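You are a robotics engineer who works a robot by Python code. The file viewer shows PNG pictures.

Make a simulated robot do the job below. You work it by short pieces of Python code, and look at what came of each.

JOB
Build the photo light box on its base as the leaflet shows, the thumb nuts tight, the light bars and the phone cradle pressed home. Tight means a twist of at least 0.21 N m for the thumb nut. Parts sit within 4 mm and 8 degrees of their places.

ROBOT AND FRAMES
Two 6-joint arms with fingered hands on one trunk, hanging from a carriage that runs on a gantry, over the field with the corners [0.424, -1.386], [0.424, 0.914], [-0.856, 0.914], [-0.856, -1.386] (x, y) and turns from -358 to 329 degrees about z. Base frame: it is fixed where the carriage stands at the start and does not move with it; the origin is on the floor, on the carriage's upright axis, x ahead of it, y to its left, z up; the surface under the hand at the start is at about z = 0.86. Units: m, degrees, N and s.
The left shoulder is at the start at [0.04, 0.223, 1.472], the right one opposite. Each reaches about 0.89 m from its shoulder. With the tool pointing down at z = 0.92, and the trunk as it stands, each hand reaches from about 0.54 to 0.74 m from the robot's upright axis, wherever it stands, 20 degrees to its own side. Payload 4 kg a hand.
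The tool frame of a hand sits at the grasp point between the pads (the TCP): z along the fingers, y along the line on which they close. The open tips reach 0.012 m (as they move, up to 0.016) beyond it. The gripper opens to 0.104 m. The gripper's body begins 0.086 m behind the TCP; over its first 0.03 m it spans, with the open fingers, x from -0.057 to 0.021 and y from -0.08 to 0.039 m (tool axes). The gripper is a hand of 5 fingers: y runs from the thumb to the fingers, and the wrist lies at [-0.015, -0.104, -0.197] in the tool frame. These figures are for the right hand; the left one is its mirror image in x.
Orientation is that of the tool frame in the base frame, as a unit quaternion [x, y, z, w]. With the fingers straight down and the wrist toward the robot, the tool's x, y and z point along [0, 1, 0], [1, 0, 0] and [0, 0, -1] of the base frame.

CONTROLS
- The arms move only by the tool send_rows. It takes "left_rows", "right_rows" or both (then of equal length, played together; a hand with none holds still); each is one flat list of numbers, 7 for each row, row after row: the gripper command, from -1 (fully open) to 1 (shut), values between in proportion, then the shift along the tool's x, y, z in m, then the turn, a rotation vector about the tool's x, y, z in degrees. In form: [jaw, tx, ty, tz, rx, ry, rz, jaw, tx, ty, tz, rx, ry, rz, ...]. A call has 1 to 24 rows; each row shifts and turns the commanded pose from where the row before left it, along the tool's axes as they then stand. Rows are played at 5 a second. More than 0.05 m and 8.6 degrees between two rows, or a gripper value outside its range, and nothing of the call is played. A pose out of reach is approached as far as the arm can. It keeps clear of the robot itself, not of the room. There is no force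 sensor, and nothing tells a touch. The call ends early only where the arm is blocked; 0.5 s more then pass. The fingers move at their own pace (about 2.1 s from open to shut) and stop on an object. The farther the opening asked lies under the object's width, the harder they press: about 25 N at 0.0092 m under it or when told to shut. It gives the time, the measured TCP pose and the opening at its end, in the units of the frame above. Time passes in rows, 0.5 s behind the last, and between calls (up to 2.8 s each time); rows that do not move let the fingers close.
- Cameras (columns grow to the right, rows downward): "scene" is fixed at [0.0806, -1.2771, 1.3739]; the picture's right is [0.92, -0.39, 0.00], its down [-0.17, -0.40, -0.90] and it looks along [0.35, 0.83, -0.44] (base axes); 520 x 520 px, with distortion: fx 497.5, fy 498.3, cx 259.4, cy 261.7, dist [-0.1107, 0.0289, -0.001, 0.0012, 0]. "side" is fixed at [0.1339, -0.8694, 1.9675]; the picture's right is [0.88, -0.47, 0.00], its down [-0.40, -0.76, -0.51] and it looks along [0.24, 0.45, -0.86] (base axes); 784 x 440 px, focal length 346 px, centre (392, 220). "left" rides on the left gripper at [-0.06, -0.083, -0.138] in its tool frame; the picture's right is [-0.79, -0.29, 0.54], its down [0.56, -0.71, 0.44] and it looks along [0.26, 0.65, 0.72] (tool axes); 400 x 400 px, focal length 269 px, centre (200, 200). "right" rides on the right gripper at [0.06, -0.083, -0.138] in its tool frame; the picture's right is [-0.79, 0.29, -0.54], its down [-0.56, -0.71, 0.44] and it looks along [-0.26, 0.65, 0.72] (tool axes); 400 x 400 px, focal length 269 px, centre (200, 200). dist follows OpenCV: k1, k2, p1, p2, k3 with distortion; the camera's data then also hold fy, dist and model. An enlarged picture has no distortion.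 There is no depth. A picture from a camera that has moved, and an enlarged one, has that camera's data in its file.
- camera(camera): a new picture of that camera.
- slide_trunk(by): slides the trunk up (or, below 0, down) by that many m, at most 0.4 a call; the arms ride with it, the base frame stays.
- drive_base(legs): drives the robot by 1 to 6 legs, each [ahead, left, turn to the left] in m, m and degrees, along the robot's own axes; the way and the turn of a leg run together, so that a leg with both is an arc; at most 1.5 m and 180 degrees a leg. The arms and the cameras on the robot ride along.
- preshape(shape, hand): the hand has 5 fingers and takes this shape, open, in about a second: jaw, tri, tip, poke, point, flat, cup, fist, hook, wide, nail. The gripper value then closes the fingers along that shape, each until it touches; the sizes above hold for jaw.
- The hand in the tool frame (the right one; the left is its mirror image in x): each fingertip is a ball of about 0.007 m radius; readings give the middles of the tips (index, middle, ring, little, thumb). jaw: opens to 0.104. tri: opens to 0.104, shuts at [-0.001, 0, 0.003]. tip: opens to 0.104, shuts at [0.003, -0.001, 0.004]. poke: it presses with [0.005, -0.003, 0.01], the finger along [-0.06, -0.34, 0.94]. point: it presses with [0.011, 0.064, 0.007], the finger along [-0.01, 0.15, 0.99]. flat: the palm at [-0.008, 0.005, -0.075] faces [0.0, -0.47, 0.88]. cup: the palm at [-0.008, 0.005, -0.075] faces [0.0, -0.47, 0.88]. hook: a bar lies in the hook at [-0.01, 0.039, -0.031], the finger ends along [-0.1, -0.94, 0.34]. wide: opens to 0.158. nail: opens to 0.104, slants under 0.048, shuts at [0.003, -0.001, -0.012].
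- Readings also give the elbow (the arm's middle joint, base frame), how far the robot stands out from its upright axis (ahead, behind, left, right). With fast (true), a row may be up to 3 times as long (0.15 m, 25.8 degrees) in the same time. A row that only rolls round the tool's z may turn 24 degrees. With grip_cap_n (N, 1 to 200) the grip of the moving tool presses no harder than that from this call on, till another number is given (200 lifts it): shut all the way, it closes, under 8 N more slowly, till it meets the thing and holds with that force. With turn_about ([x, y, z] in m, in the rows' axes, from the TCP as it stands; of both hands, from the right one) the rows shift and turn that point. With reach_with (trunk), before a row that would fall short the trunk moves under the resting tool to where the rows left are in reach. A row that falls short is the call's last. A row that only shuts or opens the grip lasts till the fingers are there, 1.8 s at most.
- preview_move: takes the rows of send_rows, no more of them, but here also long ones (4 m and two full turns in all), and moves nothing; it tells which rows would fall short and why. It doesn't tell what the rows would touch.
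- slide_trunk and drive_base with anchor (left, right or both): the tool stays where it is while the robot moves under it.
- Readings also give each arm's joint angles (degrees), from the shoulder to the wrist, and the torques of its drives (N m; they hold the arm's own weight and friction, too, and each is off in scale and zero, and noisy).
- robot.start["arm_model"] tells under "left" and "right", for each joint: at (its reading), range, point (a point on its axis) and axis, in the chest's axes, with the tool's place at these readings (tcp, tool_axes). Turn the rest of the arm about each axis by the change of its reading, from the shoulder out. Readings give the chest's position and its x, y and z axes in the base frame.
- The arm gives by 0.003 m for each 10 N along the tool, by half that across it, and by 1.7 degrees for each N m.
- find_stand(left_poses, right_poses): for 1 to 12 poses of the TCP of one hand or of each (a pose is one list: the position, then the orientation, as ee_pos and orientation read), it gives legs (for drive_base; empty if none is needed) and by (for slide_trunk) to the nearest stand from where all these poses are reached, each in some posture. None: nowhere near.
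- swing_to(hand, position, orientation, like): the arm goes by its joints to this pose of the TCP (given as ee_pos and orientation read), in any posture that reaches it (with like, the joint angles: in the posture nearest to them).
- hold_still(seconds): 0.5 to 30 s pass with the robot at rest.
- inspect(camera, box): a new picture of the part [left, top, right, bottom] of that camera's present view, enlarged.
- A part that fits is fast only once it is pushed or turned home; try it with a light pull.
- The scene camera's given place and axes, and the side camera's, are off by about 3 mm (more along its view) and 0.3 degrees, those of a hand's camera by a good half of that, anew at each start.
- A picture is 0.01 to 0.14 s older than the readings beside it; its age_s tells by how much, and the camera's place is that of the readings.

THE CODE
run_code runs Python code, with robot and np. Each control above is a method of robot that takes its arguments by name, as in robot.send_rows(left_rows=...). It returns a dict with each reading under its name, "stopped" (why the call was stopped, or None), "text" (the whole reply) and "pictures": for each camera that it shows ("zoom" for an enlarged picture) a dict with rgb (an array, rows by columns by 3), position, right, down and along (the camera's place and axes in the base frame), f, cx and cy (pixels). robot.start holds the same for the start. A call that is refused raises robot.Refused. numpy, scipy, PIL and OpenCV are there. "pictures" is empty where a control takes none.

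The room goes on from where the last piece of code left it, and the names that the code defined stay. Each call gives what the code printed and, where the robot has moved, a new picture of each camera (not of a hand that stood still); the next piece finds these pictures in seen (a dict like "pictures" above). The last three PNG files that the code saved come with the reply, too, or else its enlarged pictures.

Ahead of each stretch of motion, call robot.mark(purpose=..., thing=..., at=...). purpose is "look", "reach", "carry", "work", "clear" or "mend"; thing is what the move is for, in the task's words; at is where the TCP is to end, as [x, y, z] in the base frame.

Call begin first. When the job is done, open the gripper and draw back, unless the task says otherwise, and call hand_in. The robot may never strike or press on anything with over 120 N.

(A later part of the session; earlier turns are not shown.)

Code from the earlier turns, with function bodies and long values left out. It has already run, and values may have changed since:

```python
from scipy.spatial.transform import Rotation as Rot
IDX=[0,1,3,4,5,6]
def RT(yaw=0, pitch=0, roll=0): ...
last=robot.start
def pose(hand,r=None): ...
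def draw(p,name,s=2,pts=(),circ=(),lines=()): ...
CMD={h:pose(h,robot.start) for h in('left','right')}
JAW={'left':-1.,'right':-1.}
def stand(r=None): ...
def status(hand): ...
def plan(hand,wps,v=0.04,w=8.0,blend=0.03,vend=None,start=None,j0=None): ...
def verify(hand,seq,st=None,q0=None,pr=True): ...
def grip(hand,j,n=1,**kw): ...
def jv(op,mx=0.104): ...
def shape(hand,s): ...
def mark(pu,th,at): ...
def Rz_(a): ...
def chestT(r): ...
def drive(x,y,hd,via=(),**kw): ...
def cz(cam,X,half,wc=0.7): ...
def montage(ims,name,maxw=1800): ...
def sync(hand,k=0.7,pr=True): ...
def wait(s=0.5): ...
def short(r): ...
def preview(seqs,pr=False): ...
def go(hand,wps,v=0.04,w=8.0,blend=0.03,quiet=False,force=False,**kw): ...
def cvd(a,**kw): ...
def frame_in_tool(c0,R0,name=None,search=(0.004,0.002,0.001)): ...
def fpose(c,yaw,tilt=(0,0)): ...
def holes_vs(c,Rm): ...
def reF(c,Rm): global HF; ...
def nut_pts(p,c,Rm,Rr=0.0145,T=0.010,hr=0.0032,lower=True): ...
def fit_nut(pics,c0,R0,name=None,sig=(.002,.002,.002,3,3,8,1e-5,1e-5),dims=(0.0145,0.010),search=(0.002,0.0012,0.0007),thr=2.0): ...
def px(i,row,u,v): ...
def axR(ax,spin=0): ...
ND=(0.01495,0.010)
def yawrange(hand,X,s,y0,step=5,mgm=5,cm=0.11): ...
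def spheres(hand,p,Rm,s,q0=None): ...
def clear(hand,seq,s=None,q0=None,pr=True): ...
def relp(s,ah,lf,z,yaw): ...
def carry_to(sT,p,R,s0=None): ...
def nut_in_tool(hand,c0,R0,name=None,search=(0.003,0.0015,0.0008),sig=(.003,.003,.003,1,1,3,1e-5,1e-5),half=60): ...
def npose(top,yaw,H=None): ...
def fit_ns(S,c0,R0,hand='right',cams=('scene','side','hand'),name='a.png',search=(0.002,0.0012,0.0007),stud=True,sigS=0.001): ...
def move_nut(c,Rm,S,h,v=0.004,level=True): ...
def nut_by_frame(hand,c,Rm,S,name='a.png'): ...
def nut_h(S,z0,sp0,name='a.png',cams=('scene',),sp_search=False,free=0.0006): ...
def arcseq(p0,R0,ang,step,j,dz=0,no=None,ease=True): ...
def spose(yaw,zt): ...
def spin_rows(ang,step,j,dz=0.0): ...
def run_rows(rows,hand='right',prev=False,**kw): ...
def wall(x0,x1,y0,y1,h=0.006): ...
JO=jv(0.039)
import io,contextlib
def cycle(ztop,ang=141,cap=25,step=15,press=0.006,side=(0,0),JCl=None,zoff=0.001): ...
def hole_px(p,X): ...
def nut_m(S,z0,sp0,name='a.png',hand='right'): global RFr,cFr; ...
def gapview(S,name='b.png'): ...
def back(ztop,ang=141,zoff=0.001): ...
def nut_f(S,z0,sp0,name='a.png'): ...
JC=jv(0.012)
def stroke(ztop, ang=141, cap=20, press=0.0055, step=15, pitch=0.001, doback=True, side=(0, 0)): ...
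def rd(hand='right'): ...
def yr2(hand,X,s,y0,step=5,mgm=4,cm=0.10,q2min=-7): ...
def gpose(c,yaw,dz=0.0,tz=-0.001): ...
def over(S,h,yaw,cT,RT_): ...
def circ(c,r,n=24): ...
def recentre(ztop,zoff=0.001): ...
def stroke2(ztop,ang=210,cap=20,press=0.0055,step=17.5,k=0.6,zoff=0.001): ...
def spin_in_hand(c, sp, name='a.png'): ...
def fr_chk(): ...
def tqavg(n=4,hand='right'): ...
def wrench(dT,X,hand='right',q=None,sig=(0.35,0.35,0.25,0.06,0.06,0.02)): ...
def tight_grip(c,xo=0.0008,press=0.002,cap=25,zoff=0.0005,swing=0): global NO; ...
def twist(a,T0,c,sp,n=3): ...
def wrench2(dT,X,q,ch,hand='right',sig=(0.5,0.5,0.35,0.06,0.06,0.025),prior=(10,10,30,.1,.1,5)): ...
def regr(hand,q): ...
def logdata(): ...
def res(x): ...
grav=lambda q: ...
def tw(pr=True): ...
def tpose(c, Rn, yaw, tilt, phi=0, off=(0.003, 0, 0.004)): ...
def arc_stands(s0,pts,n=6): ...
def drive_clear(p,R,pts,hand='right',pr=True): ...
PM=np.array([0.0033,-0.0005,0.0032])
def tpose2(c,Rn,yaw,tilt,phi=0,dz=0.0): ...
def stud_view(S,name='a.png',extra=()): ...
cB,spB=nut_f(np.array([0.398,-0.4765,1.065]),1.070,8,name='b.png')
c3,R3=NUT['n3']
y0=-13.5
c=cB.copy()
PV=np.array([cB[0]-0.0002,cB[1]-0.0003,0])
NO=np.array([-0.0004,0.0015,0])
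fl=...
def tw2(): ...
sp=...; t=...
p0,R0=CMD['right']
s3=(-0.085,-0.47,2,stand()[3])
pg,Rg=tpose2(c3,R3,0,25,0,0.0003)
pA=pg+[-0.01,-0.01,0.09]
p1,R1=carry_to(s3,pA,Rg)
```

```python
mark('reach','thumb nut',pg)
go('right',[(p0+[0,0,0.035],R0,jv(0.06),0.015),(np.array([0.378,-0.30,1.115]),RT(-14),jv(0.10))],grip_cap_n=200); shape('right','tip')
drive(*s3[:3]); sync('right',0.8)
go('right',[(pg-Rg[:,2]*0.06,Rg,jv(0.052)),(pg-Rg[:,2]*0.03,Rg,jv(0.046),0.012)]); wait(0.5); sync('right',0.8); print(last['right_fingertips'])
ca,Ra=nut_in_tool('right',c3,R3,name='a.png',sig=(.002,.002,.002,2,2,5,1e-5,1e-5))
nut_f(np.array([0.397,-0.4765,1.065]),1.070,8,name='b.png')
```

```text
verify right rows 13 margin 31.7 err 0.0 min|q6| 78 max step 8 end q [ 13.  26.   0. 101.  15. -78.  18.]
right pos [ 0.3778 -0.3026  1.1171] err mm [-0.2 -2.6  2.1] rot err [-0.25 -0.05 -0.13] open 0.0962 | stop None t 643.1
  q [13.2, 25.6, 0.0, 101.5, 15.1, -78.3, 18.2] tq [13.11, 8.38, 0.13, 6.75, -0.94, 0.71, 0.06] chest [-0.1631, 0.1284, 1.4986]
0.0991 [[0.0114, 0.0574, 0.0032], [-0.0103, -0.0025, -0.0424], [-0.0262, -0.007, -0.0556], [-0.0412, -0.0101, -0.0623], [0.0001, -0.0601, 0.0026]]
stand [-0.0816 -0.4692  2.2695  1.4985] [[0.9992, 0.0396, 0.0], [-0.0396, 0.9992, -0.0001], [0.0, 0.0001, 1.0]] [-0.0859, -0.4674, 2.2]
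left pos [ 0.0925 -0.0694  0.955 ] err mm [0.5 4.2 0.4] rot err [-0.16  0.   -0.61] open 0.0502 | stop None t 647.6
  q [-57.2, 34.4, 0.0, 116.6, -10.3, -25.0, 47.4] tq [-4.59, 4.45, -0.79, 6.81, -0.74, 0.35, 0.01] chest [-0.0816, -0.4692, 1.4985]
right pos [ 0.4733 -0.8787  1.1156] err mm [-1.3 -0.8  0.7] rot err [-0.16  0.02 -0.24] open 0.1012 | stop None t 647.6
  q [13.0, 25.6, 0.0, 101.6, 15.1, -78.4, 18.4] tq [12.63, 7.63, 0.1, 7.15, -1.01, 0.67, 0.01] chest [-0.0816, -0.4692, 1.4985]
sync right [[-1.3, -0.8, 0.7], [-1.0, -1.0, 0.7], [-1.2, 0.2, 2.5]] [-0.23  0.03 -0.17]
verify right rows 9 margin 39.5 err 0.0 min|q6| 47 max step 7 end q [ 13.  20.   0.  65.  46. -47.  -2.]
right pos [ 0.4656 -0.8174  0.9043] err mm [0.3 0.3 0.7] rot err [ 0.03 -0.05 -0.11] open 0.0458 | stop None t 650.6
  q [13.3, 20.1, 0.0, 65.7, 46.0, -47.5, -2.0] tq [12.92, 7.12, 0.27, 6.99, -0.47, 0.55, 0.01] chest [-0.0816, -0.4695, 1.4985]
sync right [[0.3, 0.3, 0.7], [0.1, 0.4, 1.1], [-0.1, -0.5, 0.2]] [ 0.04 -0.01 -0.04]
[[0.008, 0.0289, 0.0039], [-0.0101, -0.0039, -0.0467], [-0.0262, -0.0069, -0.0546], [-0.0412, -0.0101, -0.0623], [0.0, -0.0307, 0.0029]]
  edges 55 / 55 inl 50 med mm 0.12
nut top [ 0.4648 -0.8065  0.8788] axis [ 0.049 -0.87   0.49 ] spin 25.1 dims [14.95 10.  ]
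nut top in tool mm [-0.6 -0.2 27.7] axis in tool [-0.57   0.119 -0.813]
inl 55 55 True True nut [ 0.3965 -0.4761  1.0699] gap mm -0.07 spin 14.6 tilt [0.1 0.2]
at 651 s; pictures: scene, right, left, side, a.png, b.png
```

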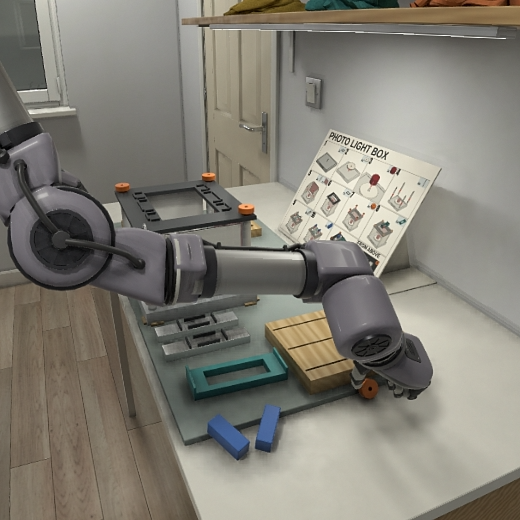

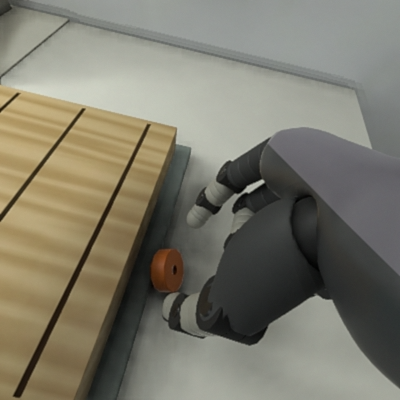

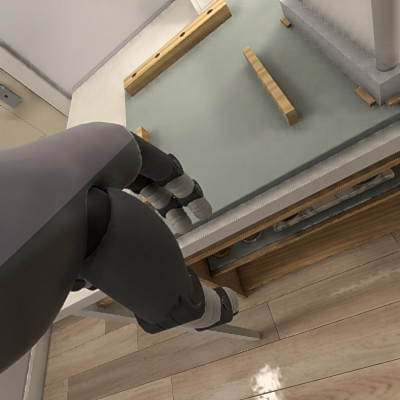

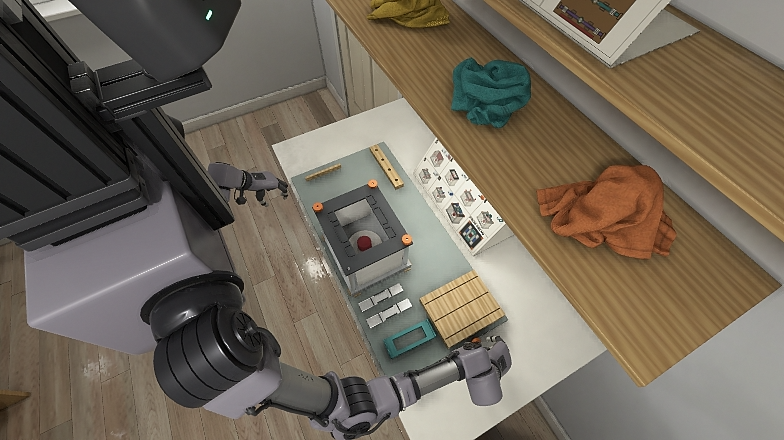

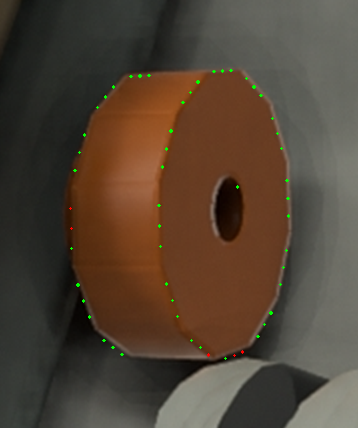

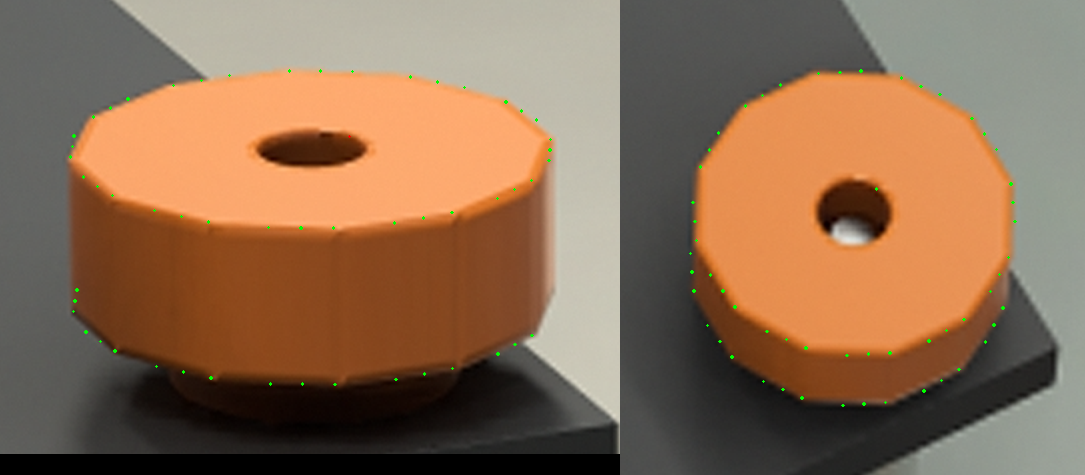

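```python
pg,Rg=tpose2(np.array([0.4649,-0.8055,0.8774]),R3,0,25,0,0.0003)
go('right',[(pg-Rg[:,2]*0.010,Rg,jv(0.044),0.008),(pg,Rg,jv(0.040),0.005)],w=4,quiet=True); wait(0.5); status('right')
c,Rm=nut_in_tool('right',c3,Ra,name='a.png',sig=(.0015,.0015,.0015,2,2,5,1e-5,1e-5))
p_,R_=CMD['right']; m=R_.T@(c-Rm[:,2]*0.005-p_); print('wheel middle - pinch middle',np.round((m-PM)*1e3,1))
p_,R_=pose('right'); print('by fixed cameras',np.round((R_.T@(c3-R3[:,2]*0.005-p_)-PM)*1e3,1))
```

```text
right pos [ 0.4636 -0.8065  0.8788] err mm [-1.2 -1.   2. ] rot err [ 0.03 -0.05 -0.11] open 0.0384 | stop None t 653.0
  q [15.3, 17.9, 0.0, 58.9, 46.9, -43.8, -6.5] tq [12.82, 6.57, 0.18, 7.17, -0.38, 0.51, -0.01] chest [-0.0816, -0.4696, 1.4985]
  edges 52 / 52 inl 50 med mm 0.06
nut top [ 0.4654 -0.8051  0.8784] axis [ 0.031 -0.867  0.497] spin 24.0 dims [14.95 10.  ]
nut top in tool mm [ 1.1  0.4 -1.3] axis in tool [-0.568  0.1   -0.817]
wheel middle - pinch middle [ 0.6  0.4 -0.4]
by fixed cameras [0.3 1.3 3.1]
at 653 s; pictures: scene, right, side, a.png
```

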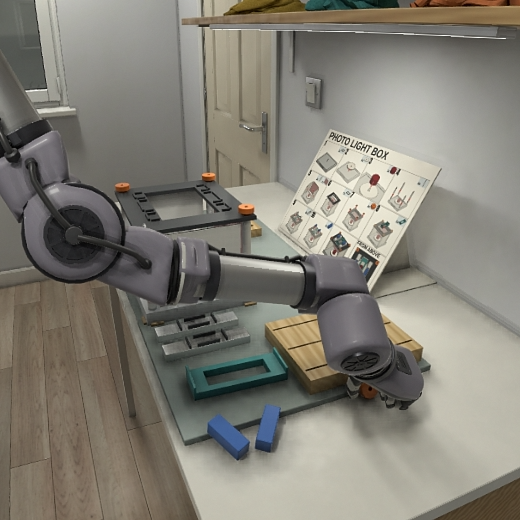

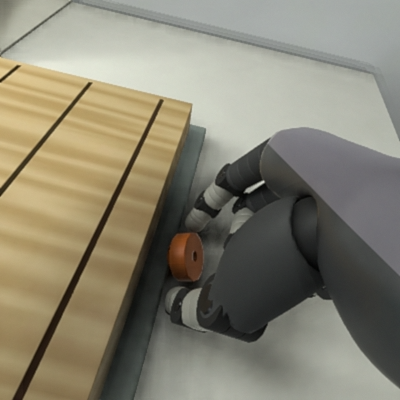

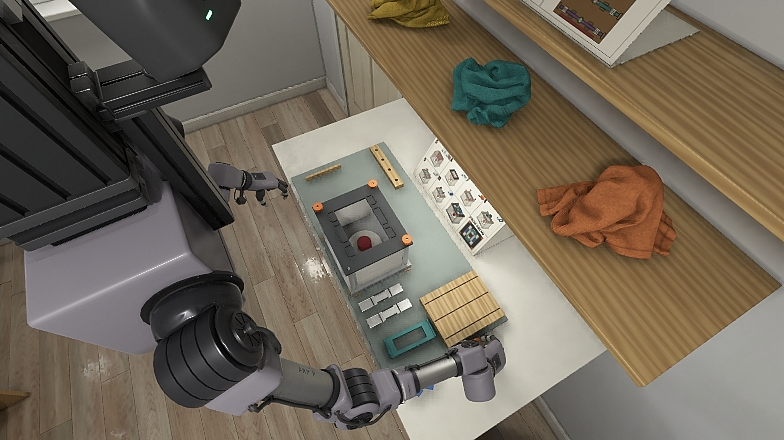

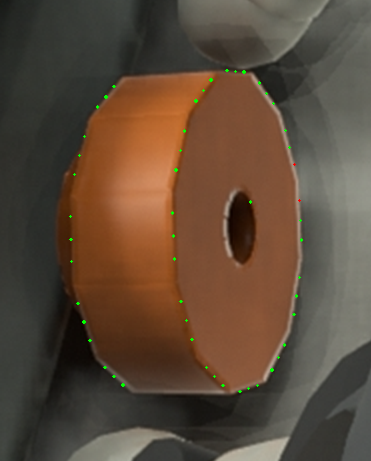

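```python
p_,R_=CMD['right']; d=R_@np.array([0.0004,0.0008,0.0014])
go('right',[(p_+d,R_,jv(0.035))],v=0.0015,quiet=True); tw()
grip('right',jv(0.018),2,grip_cap_n=10); print(last['right_fingertips']); sync('right',0.6)
p_,R_=CMD['right']; c,Rm=nut_in_tool('right',p_+R_@[0,0.0003,0],Rm,name='a.png',sig=(.001,.001,.001,3,3,8,1e-5,1e-5))
pC,RC=CMD['right']; cT,RT_=RC.T@(c-pC),RC.T@Rm
S=np.array([0.2081,-0.4761,1.065]); sF=(-0.347,-0.111,0,stand()[3])
ph,Rh,_,_=over(S,0.008,20,cT,RT_)
pA=ph+[-0.02,-0.03,0.018]; p1,R1=carry_to(sF,pA,Rh); print(p1)
wps=[(pC+[0,-0.004,0.012],RC,JAW['right'],0.008),(pC+[0,-0.005,0.06],RC,JAW['right'],0.025),(p1,R1)]
seq=plan('right',wps); clear('right',seq,q0=np.array(last['right_joint angles'])); verify('right',seq); print(preview({'right':seq})['text'][:100])
drive_clear(p1,R1,[sF[:3]]); drive_clear(*CMD['left'],[sF[:3]],'left',pr=False)
```

```text
yaw -7 open 0.0345 F [-0.1  0.   0.4] twist -0.04 err [-0.3 -0.8 -0.2]
right pos [ 0.4654 -0.8054  0.8755] err mm [-0.3 -0.8 -0.2] rot err [ 0.03 -0.05 -0.11] open 0.0258 | stop None t 655.4
  q [15.5, 17.8, 0.0, 58.6, 46.8, -43.7, -6.7] tq [13.11, 6.54, 0.19, 7.06, -0.37, 0.52, -0.01] chest [-0.0816, -0.4696, 1.4985]
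[[0.0067, 0.018, 0.0044], [-0.0098, -0.0027, -0.0546], [-0.0261, -0.0069, -0.062], [-0.0421, -0.01, -0.0668], [-0.0011, -0.0198, 0.0035]]
sync right [[-0.3, -0.8, -0.2], [-0.6, -1.6, 0.9], [-1.2, -0.2, 1.0]] [ 0.02 -0.06 -0.03]
  edges 52 / 52 inl 44 med mm 0.11
nut top [ 0.4666 -0.8065  0.8764] axis [ 0.043 -0.85   0.525] spin 27.1 dims [14.95 10.  ]
nut top in tool mm [-0.9  1.4 -1. ] axis in tool [-0.538  0.109 -0.836]
[ 0.4675 -0.8435  1.1046]
  clear {'rack': (42, 'thumb'), 'table': (19, 'kn')} mg 35 cond 0.23 e 0.0 q [  3  16 109   3 -61 -24]
verify right rows 13 margin 35.1 err 0.0 min|q6| 44 max step 6 end q [  3.  16.   0. 109.   3. -61. -24.]
every row is in reach
right fingertips at the last pose, as now bent (base frame): [[0.483, -0.831, 
[-0.13 -0.41  1.89] [ 0.42  -0.788  1.105] 150 | [-0.17 -0.35  1.51] [ 0.372 -0.732  1.105] 167 | [-0.22 -0.29  1.13] [ 0.325 -0.676  1.105] 121 | [-0.26 -0.23  0.76] [ 0.279 -0.62   1.105] 94 | [-0.3  -0.17  0.38] [ 0.233 -0.563  1.105] 66 | [-0.35 -0.11  0.  ] [ 0.187 -0.506  1.105] 62 | 
min clear 62 mg 35 cond 0.39

min clear 147 mg 9 cond 0.16
at 655 s; pictures: scene, right, side, a.png
```

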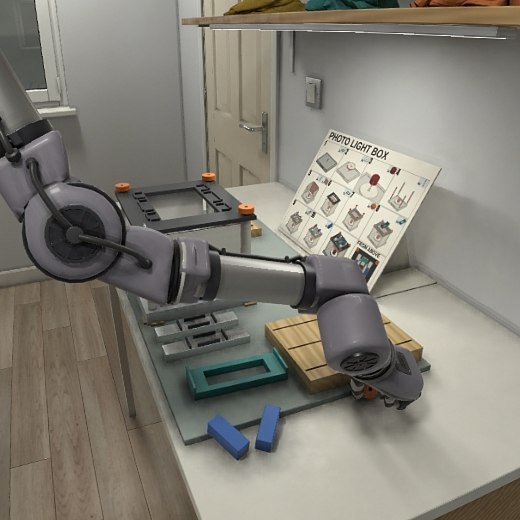

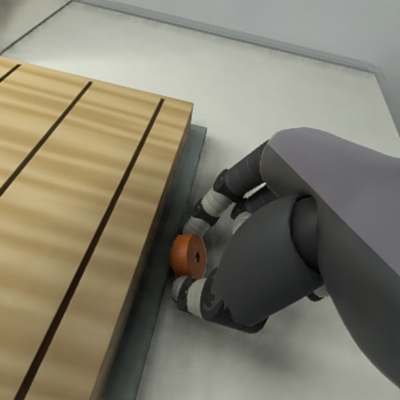

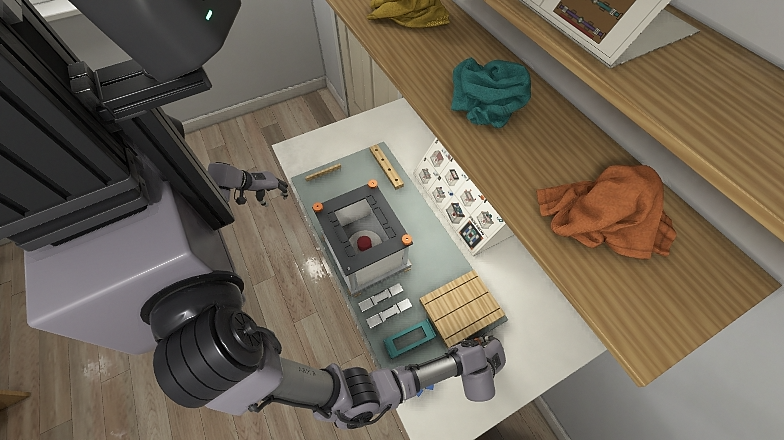

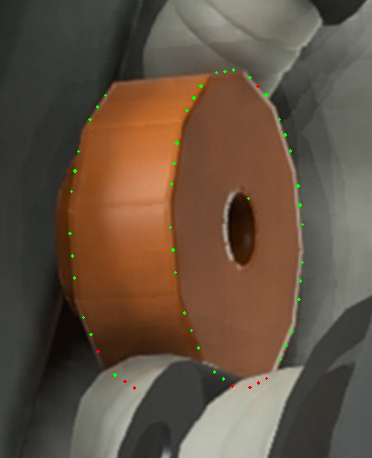

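```python
mark('carry','thumb nut',ph-[0,0,0.014])
go('right',wps); drive(*sF[:3]); sync('right',0.8); p_,R_=CMD['right']
c,Rm=fit_nut([cz('scene',p_,22),cz('side',p_,13)],p_+R_@cT,R_@RT_,dims=ND,sig=(.003,.003,.003,3,3,5,1e-5,1e-5),search=(0.003,0.0015,0.0008),name='b.png')
cT,RT_=R_.T@(c-p_),R_.T@Rm; print(cT,RT_[:,2])
ps,pd=stud_view(S,extra=(cz('right',S-[0,0,0.005],25),))
```

```text
verify right rows 13 margin 35.1 err 0.0 min|q6| 44 max step 6 end q [  3.  16.   0. 109.   3. -61. -24.]
right pos [ 0.466  -0.844   1.1039] err mm [-1.5 -0.5 -0.7] rot err [0.05 0.19 0.05] open 0.0268 | stop None t 658.5
  q [3.4, 15.9, 0.0, 108.9, 3.4, -61.7, -24.3] tq [10.74, 5.72, 0.19, 7.61, -0.91, 0.9, 0.08] chest [-0.0816, -0.4696, 1.4985]
stand [-0.3428 -0.1126 -0.0344  1.4985] [[1.0, -0.0006, 0.0], [0.0006, 1.0, -0.0002], [0.0, 0.0002, 1.0]] [-0.3454, -0.1108, 0.1]
left pos [-0.1514  0.2808  0.9544] err mm [ 2.1  4.8 -0.1] rot err [-0.24  0.08 -0.49] open 0.0502 | stop None t 661.3
  q [-57.2, 34.4, 0.0, 116.5, -10.3, -25.0, 47.4] tq [-3.84, 4.21, -0.61, 7.71, -0.78, 0.2, -0.04] chest [-0.3428, -0.1126, 1.4985]
right pos [ 0.1903 -0.5103  1.1047] err mm [-0.4 -2.   0.1] rot err [0.06 0.17 0.05] open 0.0268 | stop None t 661.3
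  q [3.5, 15.7, 0.0, 108.8, 3.3, -61.6, -24.4] tq [10.75, 5.59, 0.17, 7.65, -0.89, 0.78, 0.06] chest [-0.3428, -0.1126, 1.4985]
sync right [[-0.4, -2.0, 0.1], [0.3, 0.1, -0.1], [0.7, 0.3, -0.9]] [0.05 0.13 0.01]
  edges 49 / 55 inl 40 med mm 0.14
  edges 48 / 55 inl 37 med mm 0.18
nut top [ 0.1914 -0.5059  1.1045] axis [ 0.034 -0.057  0.998] spin 15.9 dims [14.95 10.  ]
[ 0.0021  0.0015 -0.0012] [-0.5653  0.1116 -0.8173]
at 661 s; pictures: scene, right, left, side, b.png, a.png
```

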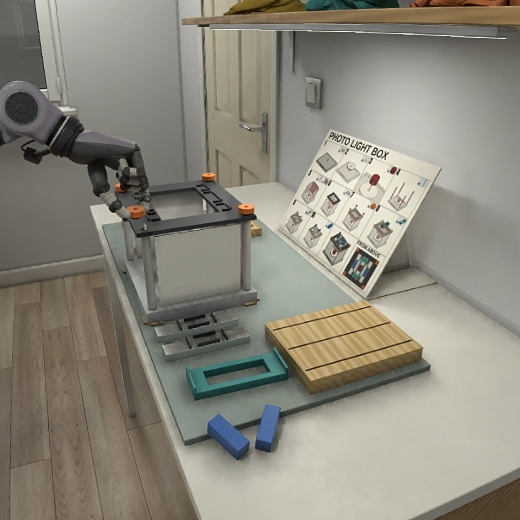

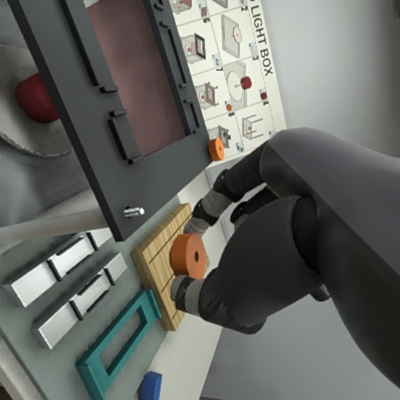

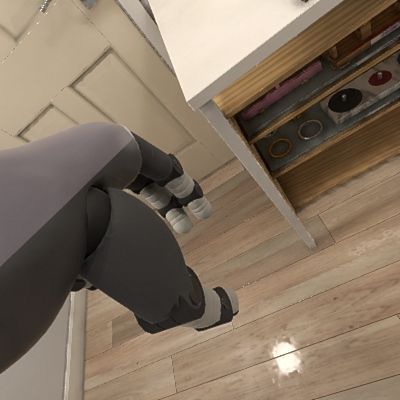

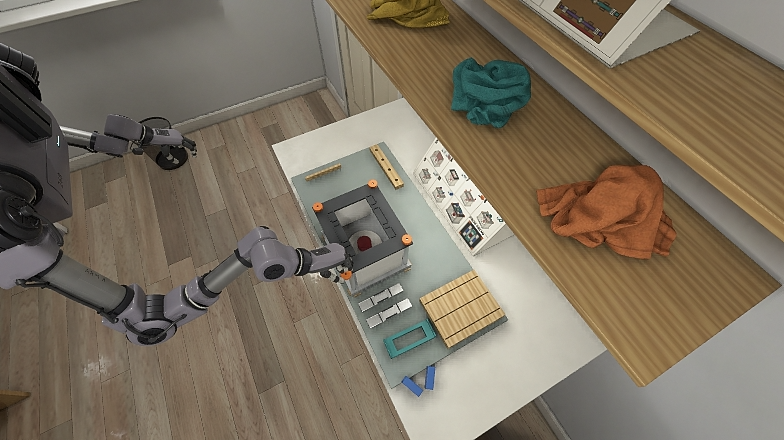

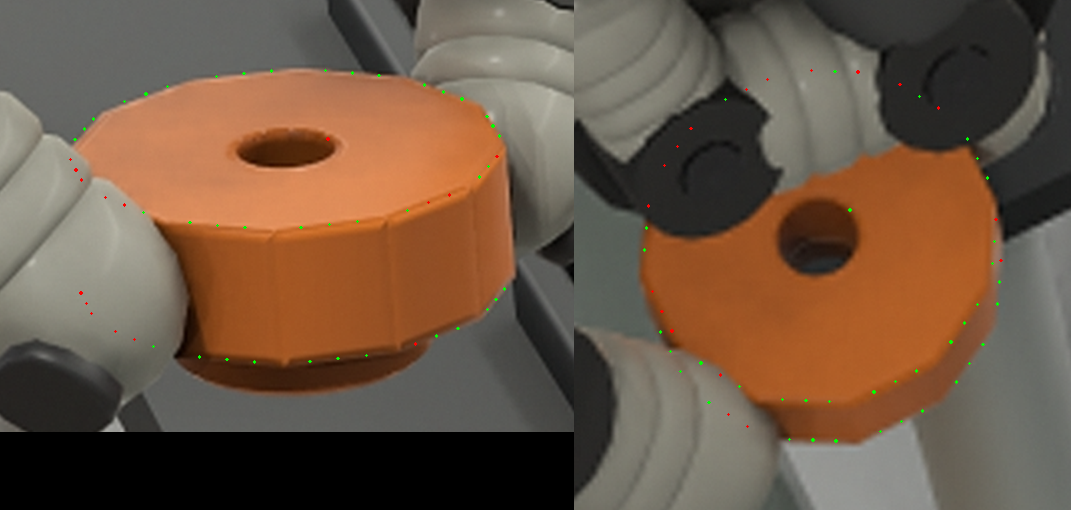

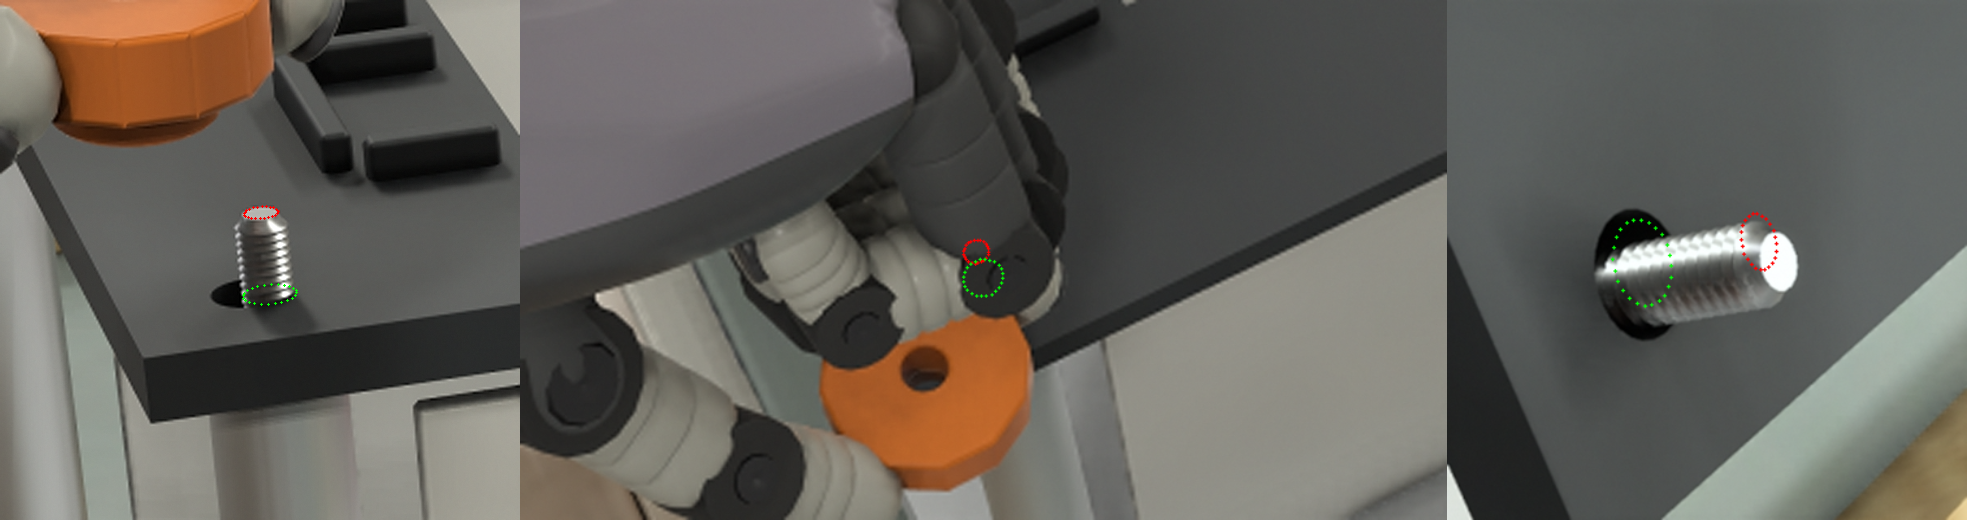

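```python
S=np.array([0.2080,-0.4761,1.065])
D=Rot.from_rotvec(np.cross(Rm[:,2],[0,0,1.])*0.85).as_matrix(); R1=D@R_; c1=S+[0.0005,0.0003,0.0178]; p1=c1-R1@cT
go('right',[(p1+[-0.002,-0.003,0.007],R1,JAW['right'],0.015),(p1,R1,JAW['right'],0.004)],w=2,blend=0.006); wait(0.5)
c,Rm,_=fit_ns(S,c1,R1@RT_,stud=False,cams=('scene','side'),search=(0.003,0.0015,0.0008))
```

```text
verify right rows 6 margin 29.9 err 0.0 min|q6| 56 max step 3 end q [  5.   7.   0. 103.  -6. -56. -28.]
right pos [ 0.2067 -0.4769  1.0829] err mm [-1.3  1.7  0.1] rot err [ 0.23  0.29 -0.02] open 0.0263 | stop None t 662.8
  q [5.0, 6.8, 0.0, 103.3, -5.7, -56.1, -28.2] tq [11.32, 2.71, 0.26, 8.16, -1.08, 0.96, 0.02] chest [-0.3431, -0.1121, 1.4985]
  edges 57 / 62 inl 50 med mm 0.12
  edges 43 / 55 inl 34 med mm 0.15
nut top [ 0.2077 -0.4757  1.0833] axis [ 0.016 -0.006  1.   ] stud [ 0.208  -0.4761  1.065 ] | bottom - stud top mm [-0.5   0.51  3.3 ] cam [0. 0. 0.] spin 16.3
at 663 s; pictures: scene, right, side, a.png
```

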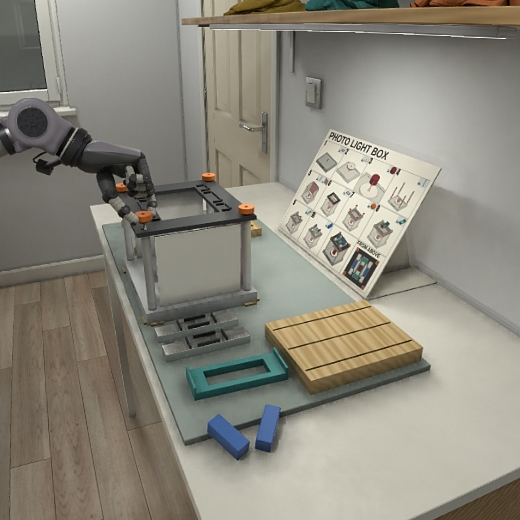

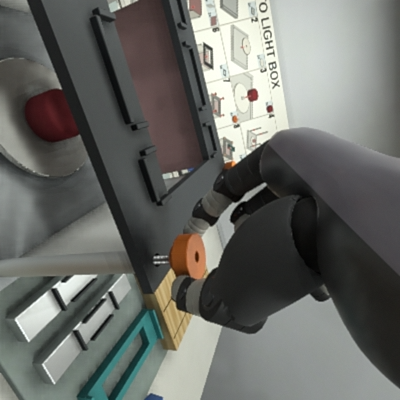

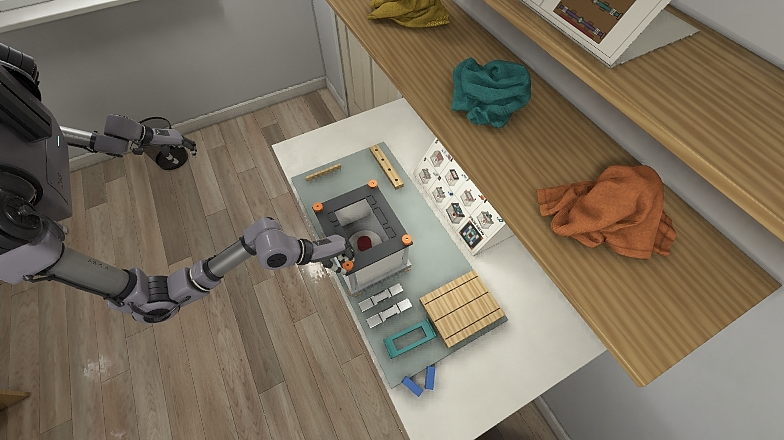

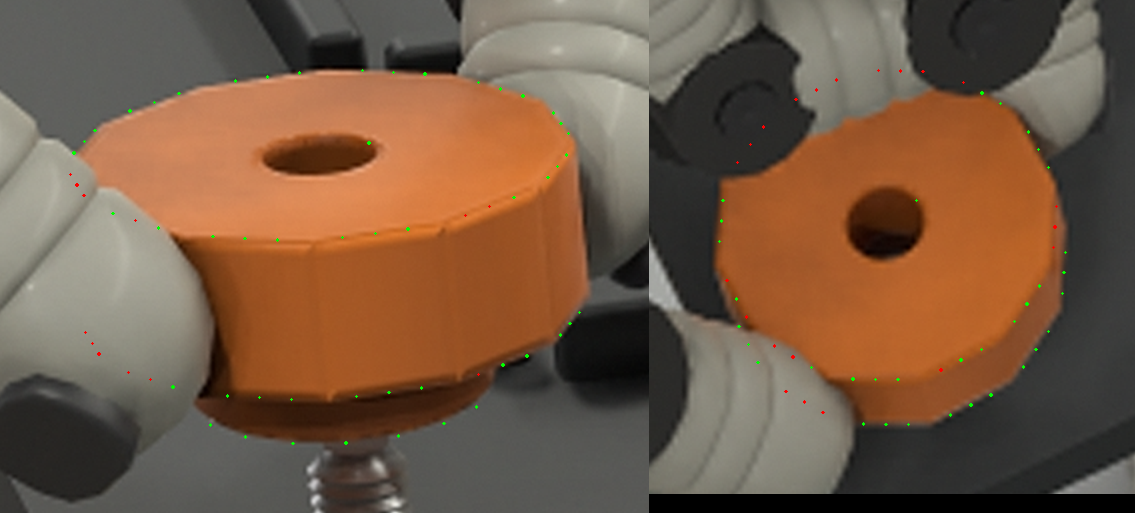

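```python
p_,R_=CMD['right']; d1=np.array([0.0003,-0.0004,-0.002]); d=np.array([0.0002,-0.0004,-0.0097])
go('right',[(p_+d1,R_,JAW['right'],0.0015),(p_+d,R_,JAW['right'],0.002)],blend=0.0005,quiet=True); wait(0.5); tw()
c,Rm,_=fit_ns(S,c+d+[0,0,0.0004],Rm,stud=False,cams=('scene','side')); print('gap',(c[2]-1.07)*1e3)
```

```text
yaw 22 open 0.0263 F [ 0.2  0.8 -0.7] twist 0.00 err [-0.2  1.6  1.1]
  edges 55 / 62 inl 51 med mm 0.1
  edges 42 / 55 inl 38 med mm 0.1
nut top [ 0.208  -0.4766  1.0741] axis [ 0.016 -0.001  1.   ] stud [ 0.208  -0.4761  1.065 ] | bottom - stud top mm [-0.2  -0.47 -5.88] cam [0. 0. 0.] spin 16.5
gap 4.115925707673718
at 665 s; pictures: scene, right, side, a.png
```

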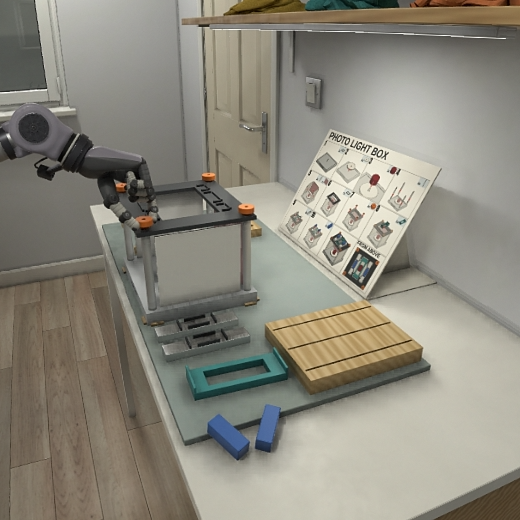

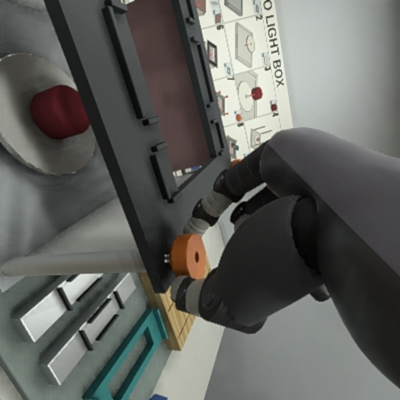

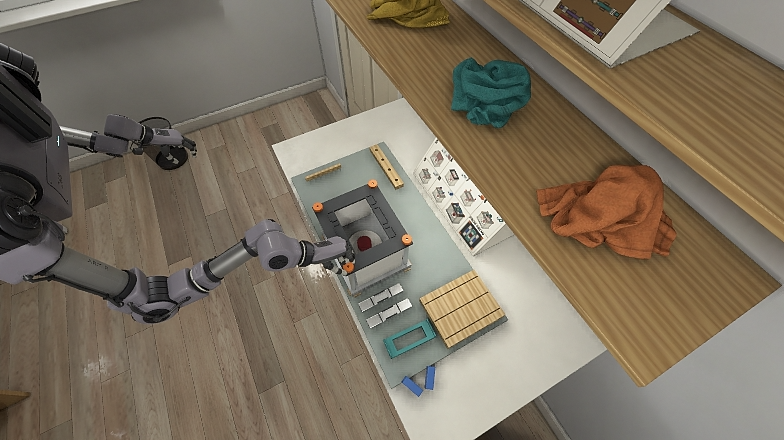

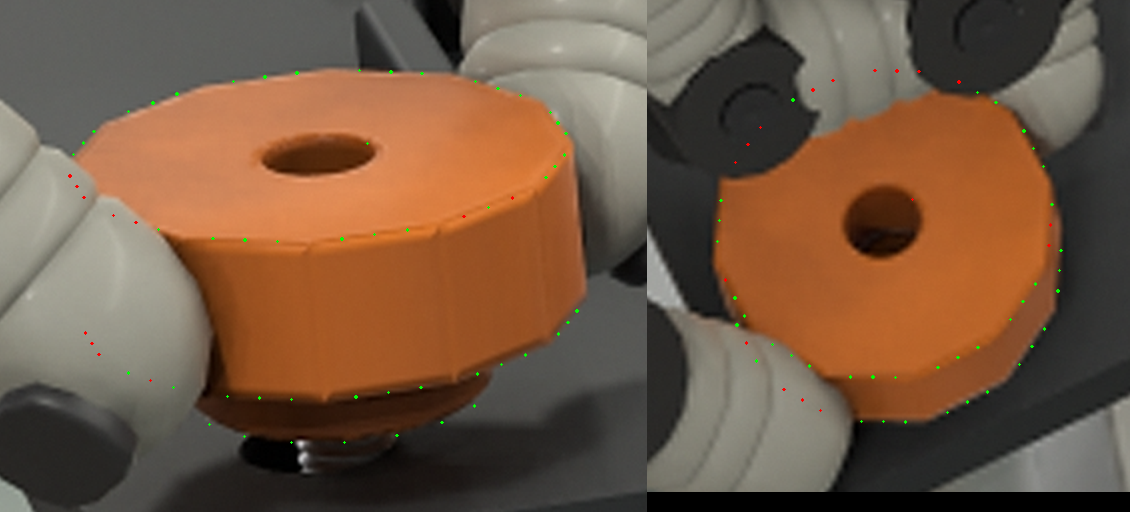

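```python
NO=np.array([-0.0010,0.0015,0]); PV=np.array([0.2080,-0.4763,0]); sync('right',0.7); p_,R_=CMD['right']
mark('work','thumb nut',[PV[0],PV[1],1.073])
top=np.array([PV[0],PV[1],1.073])
grip('right',jv(0.046),1,quiet=True,grip_cap_n=200)
go('right',[(p_+[0,0,0.010],R_,jv(0.06),0.008),(top+[0,0,0.024]-RT(70)@NO,RT(70),jv(0.09))],w=8.3,blend=0.004,quiet=True); shape('right','tri')
go('right',[(top+[0,0,0.012]-RT(92)@NO,RT(92),jv(0.05),0.004),(top-RT(95)@NO,RT(95),JO,0.005)],w=4,blend=0.003,quiet=True); rd()
t=run_rows([[JC,0,0,0.005,0,0,0]]+spin_rows(-210,17.5,JC),prev=True); assert t.startswith('every row'),t
z=1.0741
for i in range(3):
    z=stroke2(z); tw(); run_rows(back(z,210 if i<2 else 130))
wait(0.5); rd()
c,sp=nut_f(S,z,17)
```

```text
sync right [[-0.2, 1.6, 1.1], [-0.8, 1.0, 0.5], [-0.3, 1.5, -0.3]] [ 0.16  0.16 -0.01]
0.1004 [[0.012, 0.0551, 0.0037], [-0.0087, 0.0534, 0.0041], [-0.0263, -0.0067, -0.0565], [-0.0423, -0.0096, -0.0617], [-0.0003, -0.0593, 0.002]]
yaw 95.0 open 0.0397 tq [18.71, 5.9, 0.19, 7.17, -0.08, -0.19, 0.07] err [ 0.5  0.3 -0.6] rot [ 0.11  0.   -0.07]
[ 0.2  0.5 -0.4] yaw -115.0 open 0.0216 tq [17.34, 0.2, 0.23, 5.55, -0.26, 0.56, 0.04] err [-0.5 -0.   3.4] rot [-0.36 -0.04  0.18]
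yaw -115 open 0.0216 F [ 3.4  0.1 -6.6] twist 0.02 err [-0.5 -0.   3.4]
[-0.1  0.1  0.3] yaw -114.9 open 0.0229 tq [16.99, 0.73, 0.29, 5.64, -0.39, 0.71, 0.12] err [ 0.4 -0.5  3.4] rot [-0.45  0.1   0.23]
yaw -115 open 0.0229 F [ 3.9 -1.  -7.2] twist 0.05 err [ 0.4 -0.5  3.4]
[ 0.1 -0.3  0.5] yaw -114.8 open 0.0196 tq [16.52, 0.86, 0.12, 5.42, -0.41, 0.21, 0.05] err [ 0.4 -1.2  3.7] rot [-0.7   0.04 -0.13]
yaw -115 open 0.0196 F [ 1.8 -0.7 -6.6] twist 0.06 err [ 0.4 -1.2  3.7]
yaw 15.2 open 0.0399 tq [13.56, 7.1, 0.21, 7.24, -0.65, 0.69, 0.05] err [-1.1 -0.1  0.7] rot [-0.14 -0.18 -0.06]
Traceback (most recent call last):
  File "code260", line 12, in <module>
    c,sp=nut_f(S,z,17)
         ~~~~~^^^^^^^^
  File "code183", line 6, in nut_f
    h1,h2=hole_px(ps,c0),hole_px(pd,c0)
                         ~~~~~~~^^^^^^^
  File "code181", line 6, in hole_px
    top=np.percentile(r[orange&near],70); dark=(r<0.55*top)
IndexError: index -1 is out of bounds for axis 0 with size 0
at 698 s; pictures: scene, right, side, 1669_zoom.png, 1670_zoom.png
```

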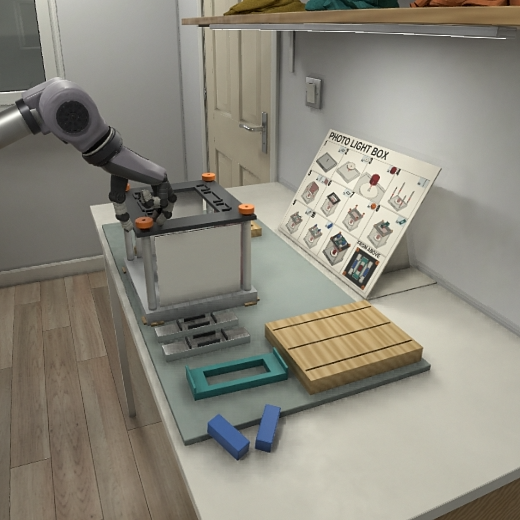

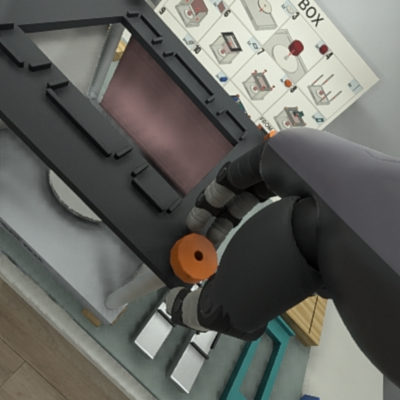

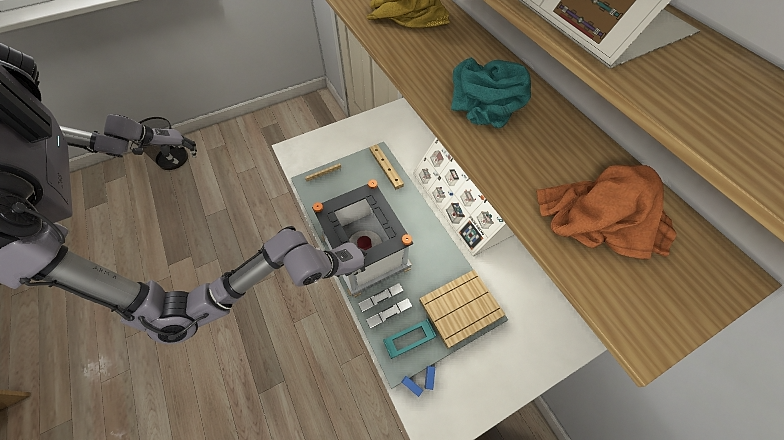

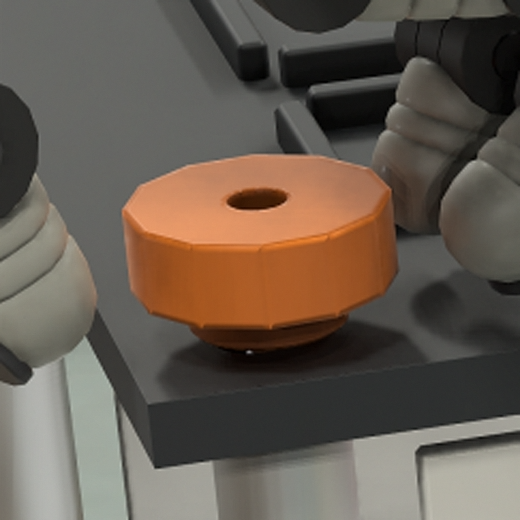

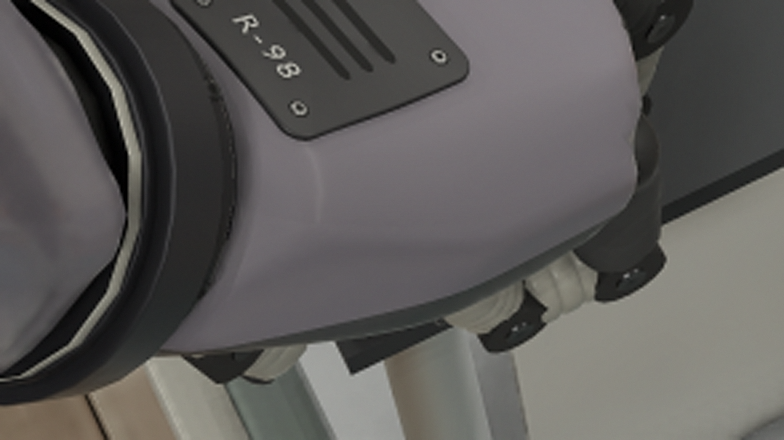

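```python
z_,sp=nut_h(S,z,17,sp_search=True); c=np.array([S[0],S[1],z_])
```

```text
edges 55 / 55 inl 55 med mm 0.04 | top z 1.0722 gap mm 2.23 spin 20.3 side -0.26 tilt [-0.   0.3]
at 698 s; pictures: a.png
```

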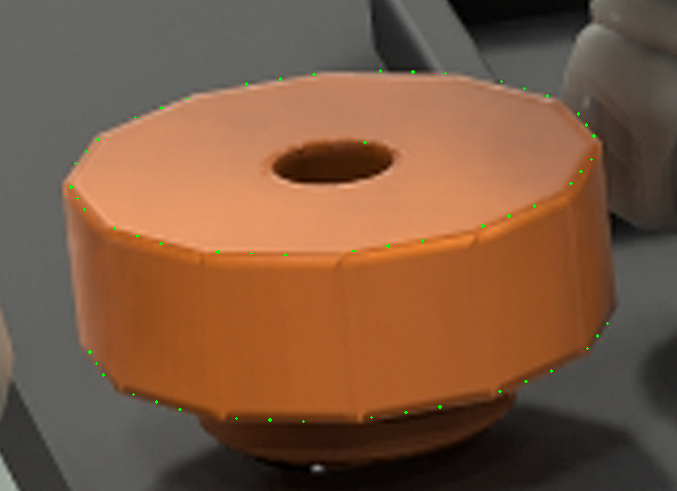

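```python
z=1.07225; PV=np.array([0.2078,-0.4763,0])
run_rows(spin_rows(80,22,JO))
for i in range(4):
    z=stroke2(max(z,1.0704),zoff=0.0003 if i>=1 else 0.001); t=tw(); run_rows(back(max(z,1.070),210 if i<3 else 130,zoff=0.0002))
wait(0.5); rd()
z_,sp=nut_h(S,1.070,17,sp_search=True); c=np.array([S[0],S[1],1.070]); spin_in_hand(c,sp); fr_chk()
```

```text
[ 0.1 -0.1  0.8] yaw -114.9 open 0.0239 tq [16.68, 0.18, 0.19, 5.33, -0.39, 0.11, 0.07] err [ 0.7 -1.3  3.3] rot [-0.65  0.26  0.18]
yaw -115 open 0.0239 F [ 1.6  0.1 -6.1] twist 0.10 err [ 0.7 -1.3  3.3]
[-0.3 -0.   0.6] yaw -114.9 open 0.0209 tq [16.9, -0.18, 0.23, 5.3, -0.26, 0.56, 0.06] err [ 1.3 -1.2  5.1] rot [-0.52 -0.24  0.07]
yaw -115 open 0.0209 F [ 3.4  0.1 -7.1] twist 0.04 err [ 1.3 -1.2  5.1]
[-0.3  0.4  0.8] yaw -114.8 open 0.0224 tq [16.85, 0.2, 0.18, 5.16, 0.01, 1.02, 0.08] err [ 1.  -3.   4.1] rot [-0.2   0.16 -0.38]
yaw -115 open 0.0224 F [ 5.1 -0.6 -9.1] twist 0.01 err [ 1.  -3.   4.1]
[0.3 0.3 0.1] yaw -114.8 open 0.0148 tq [16.73, 0.72, 0.13, 5.79, -0.71, -0.03, -0.15] err [ 1.6 -0.2  3.6] rot [-0.38 -0.15 -0.43]
yaw -115 open 0.0148 F [ 0.4 -0.4 -4.6] twist -0.17 err [ 1.6 -0.2  3.6]
yaw 15.2 open 0.0391 tq [13.54, 7.04, 0.11, 7.31, -0.62, 0.71, 0.06] err [1.2 0.  0.5] rot [-0.18  0.14 -0.29]
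edges 55 / 55 inl 55 med mm 0.04 | top z 1.0706 gap mm 0.59 spin 19.8 side -1.5 tilt [0.1 0.6]
   spin scene 19.2 (55) hand 18.5 (54) | minus yaw: 3.9 3.3
   frame [ 0.3028 -0.361   1.0549] tilt [-0.03  0.04] yaw 90.04
at 731 s; pictures: scene, side, a.png
```

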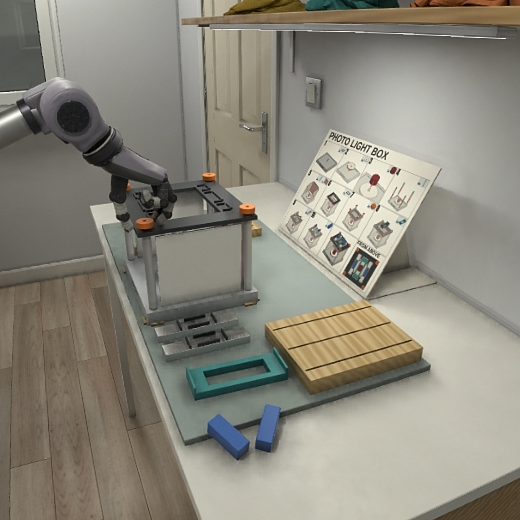

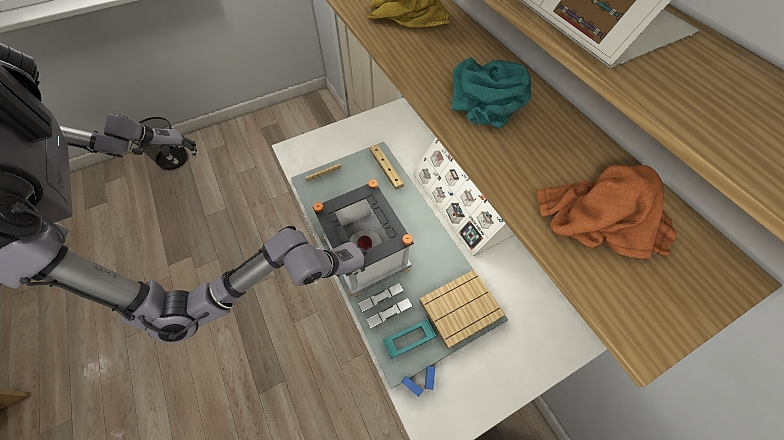

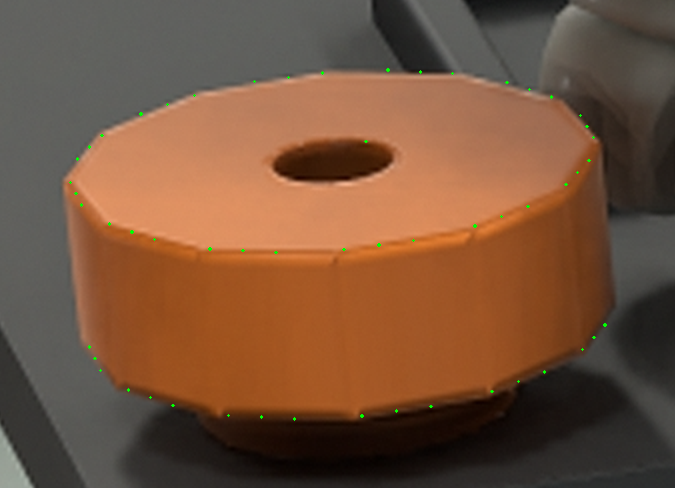

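```python
sync('right',0.7); c=np.array([0.2095,-0.4762,1.0703])
ps=cz('scene',c-[0,0,0.008],14); ph_=cz('right',c,60,0.7)
ca,Ra=fit_nut([ph_],c,Rz_(19),dims=ND,sig=(.002,.002,.0004,.5,.5,3,1e-5,1e-5),search=(0.003,0.0015,0.0007))
cb,Rb=fit_nut([ps,ph_],c,Rz_(19),dims=ND,sig=(.002,.002,.002,.5,.5,3,1e-5,1e-5),search=(0.003,0.0015,0.0007),name='a.png')
cc,Rc=nut_by_frame('right',ca,Ra,S,name='b.png')
```

```text
sync right [[1.2, 0.0, 0.5], [0.7, 0.3, 1.1], [-0.1, 0.2, 0.6]] [-0.26  0.06 -0.25]
  edges 52 / 52 inl 48 med mm 0.05
nut top [ 0.2091 -0.4756  1.0711] axis [-0.007  0.015  1.   ] spin 19.4 dims [14.95 10.  ]
  edges 55 / 55 inl 53 med mm 0.06
  edges 52 / 52 inl 50 med mm 0.13
nut top [ 0.2096 -0.4758  1.0704] axis [-0.003  0.01   1.   ] spin 19.0 dims [14.95 10.  ]
  edges 96 / 132 inl 90 med mm 0.1
frame shift [ 1.71 -1.01  0.08]
  edges 52 / 52 inl 48 med mm 0.05
nut top [ 0.2073 -0.4746  1.0712] axis [-0.008  0.016  1.   ] spin 19.4 dims [14.95 10.  ]
bottom - stud top mm [-0.62  1.27 -8.83] view dir [ 0.56 -0.22 -0.8 ]
at 731 s; pictures: a.png, b.png
```

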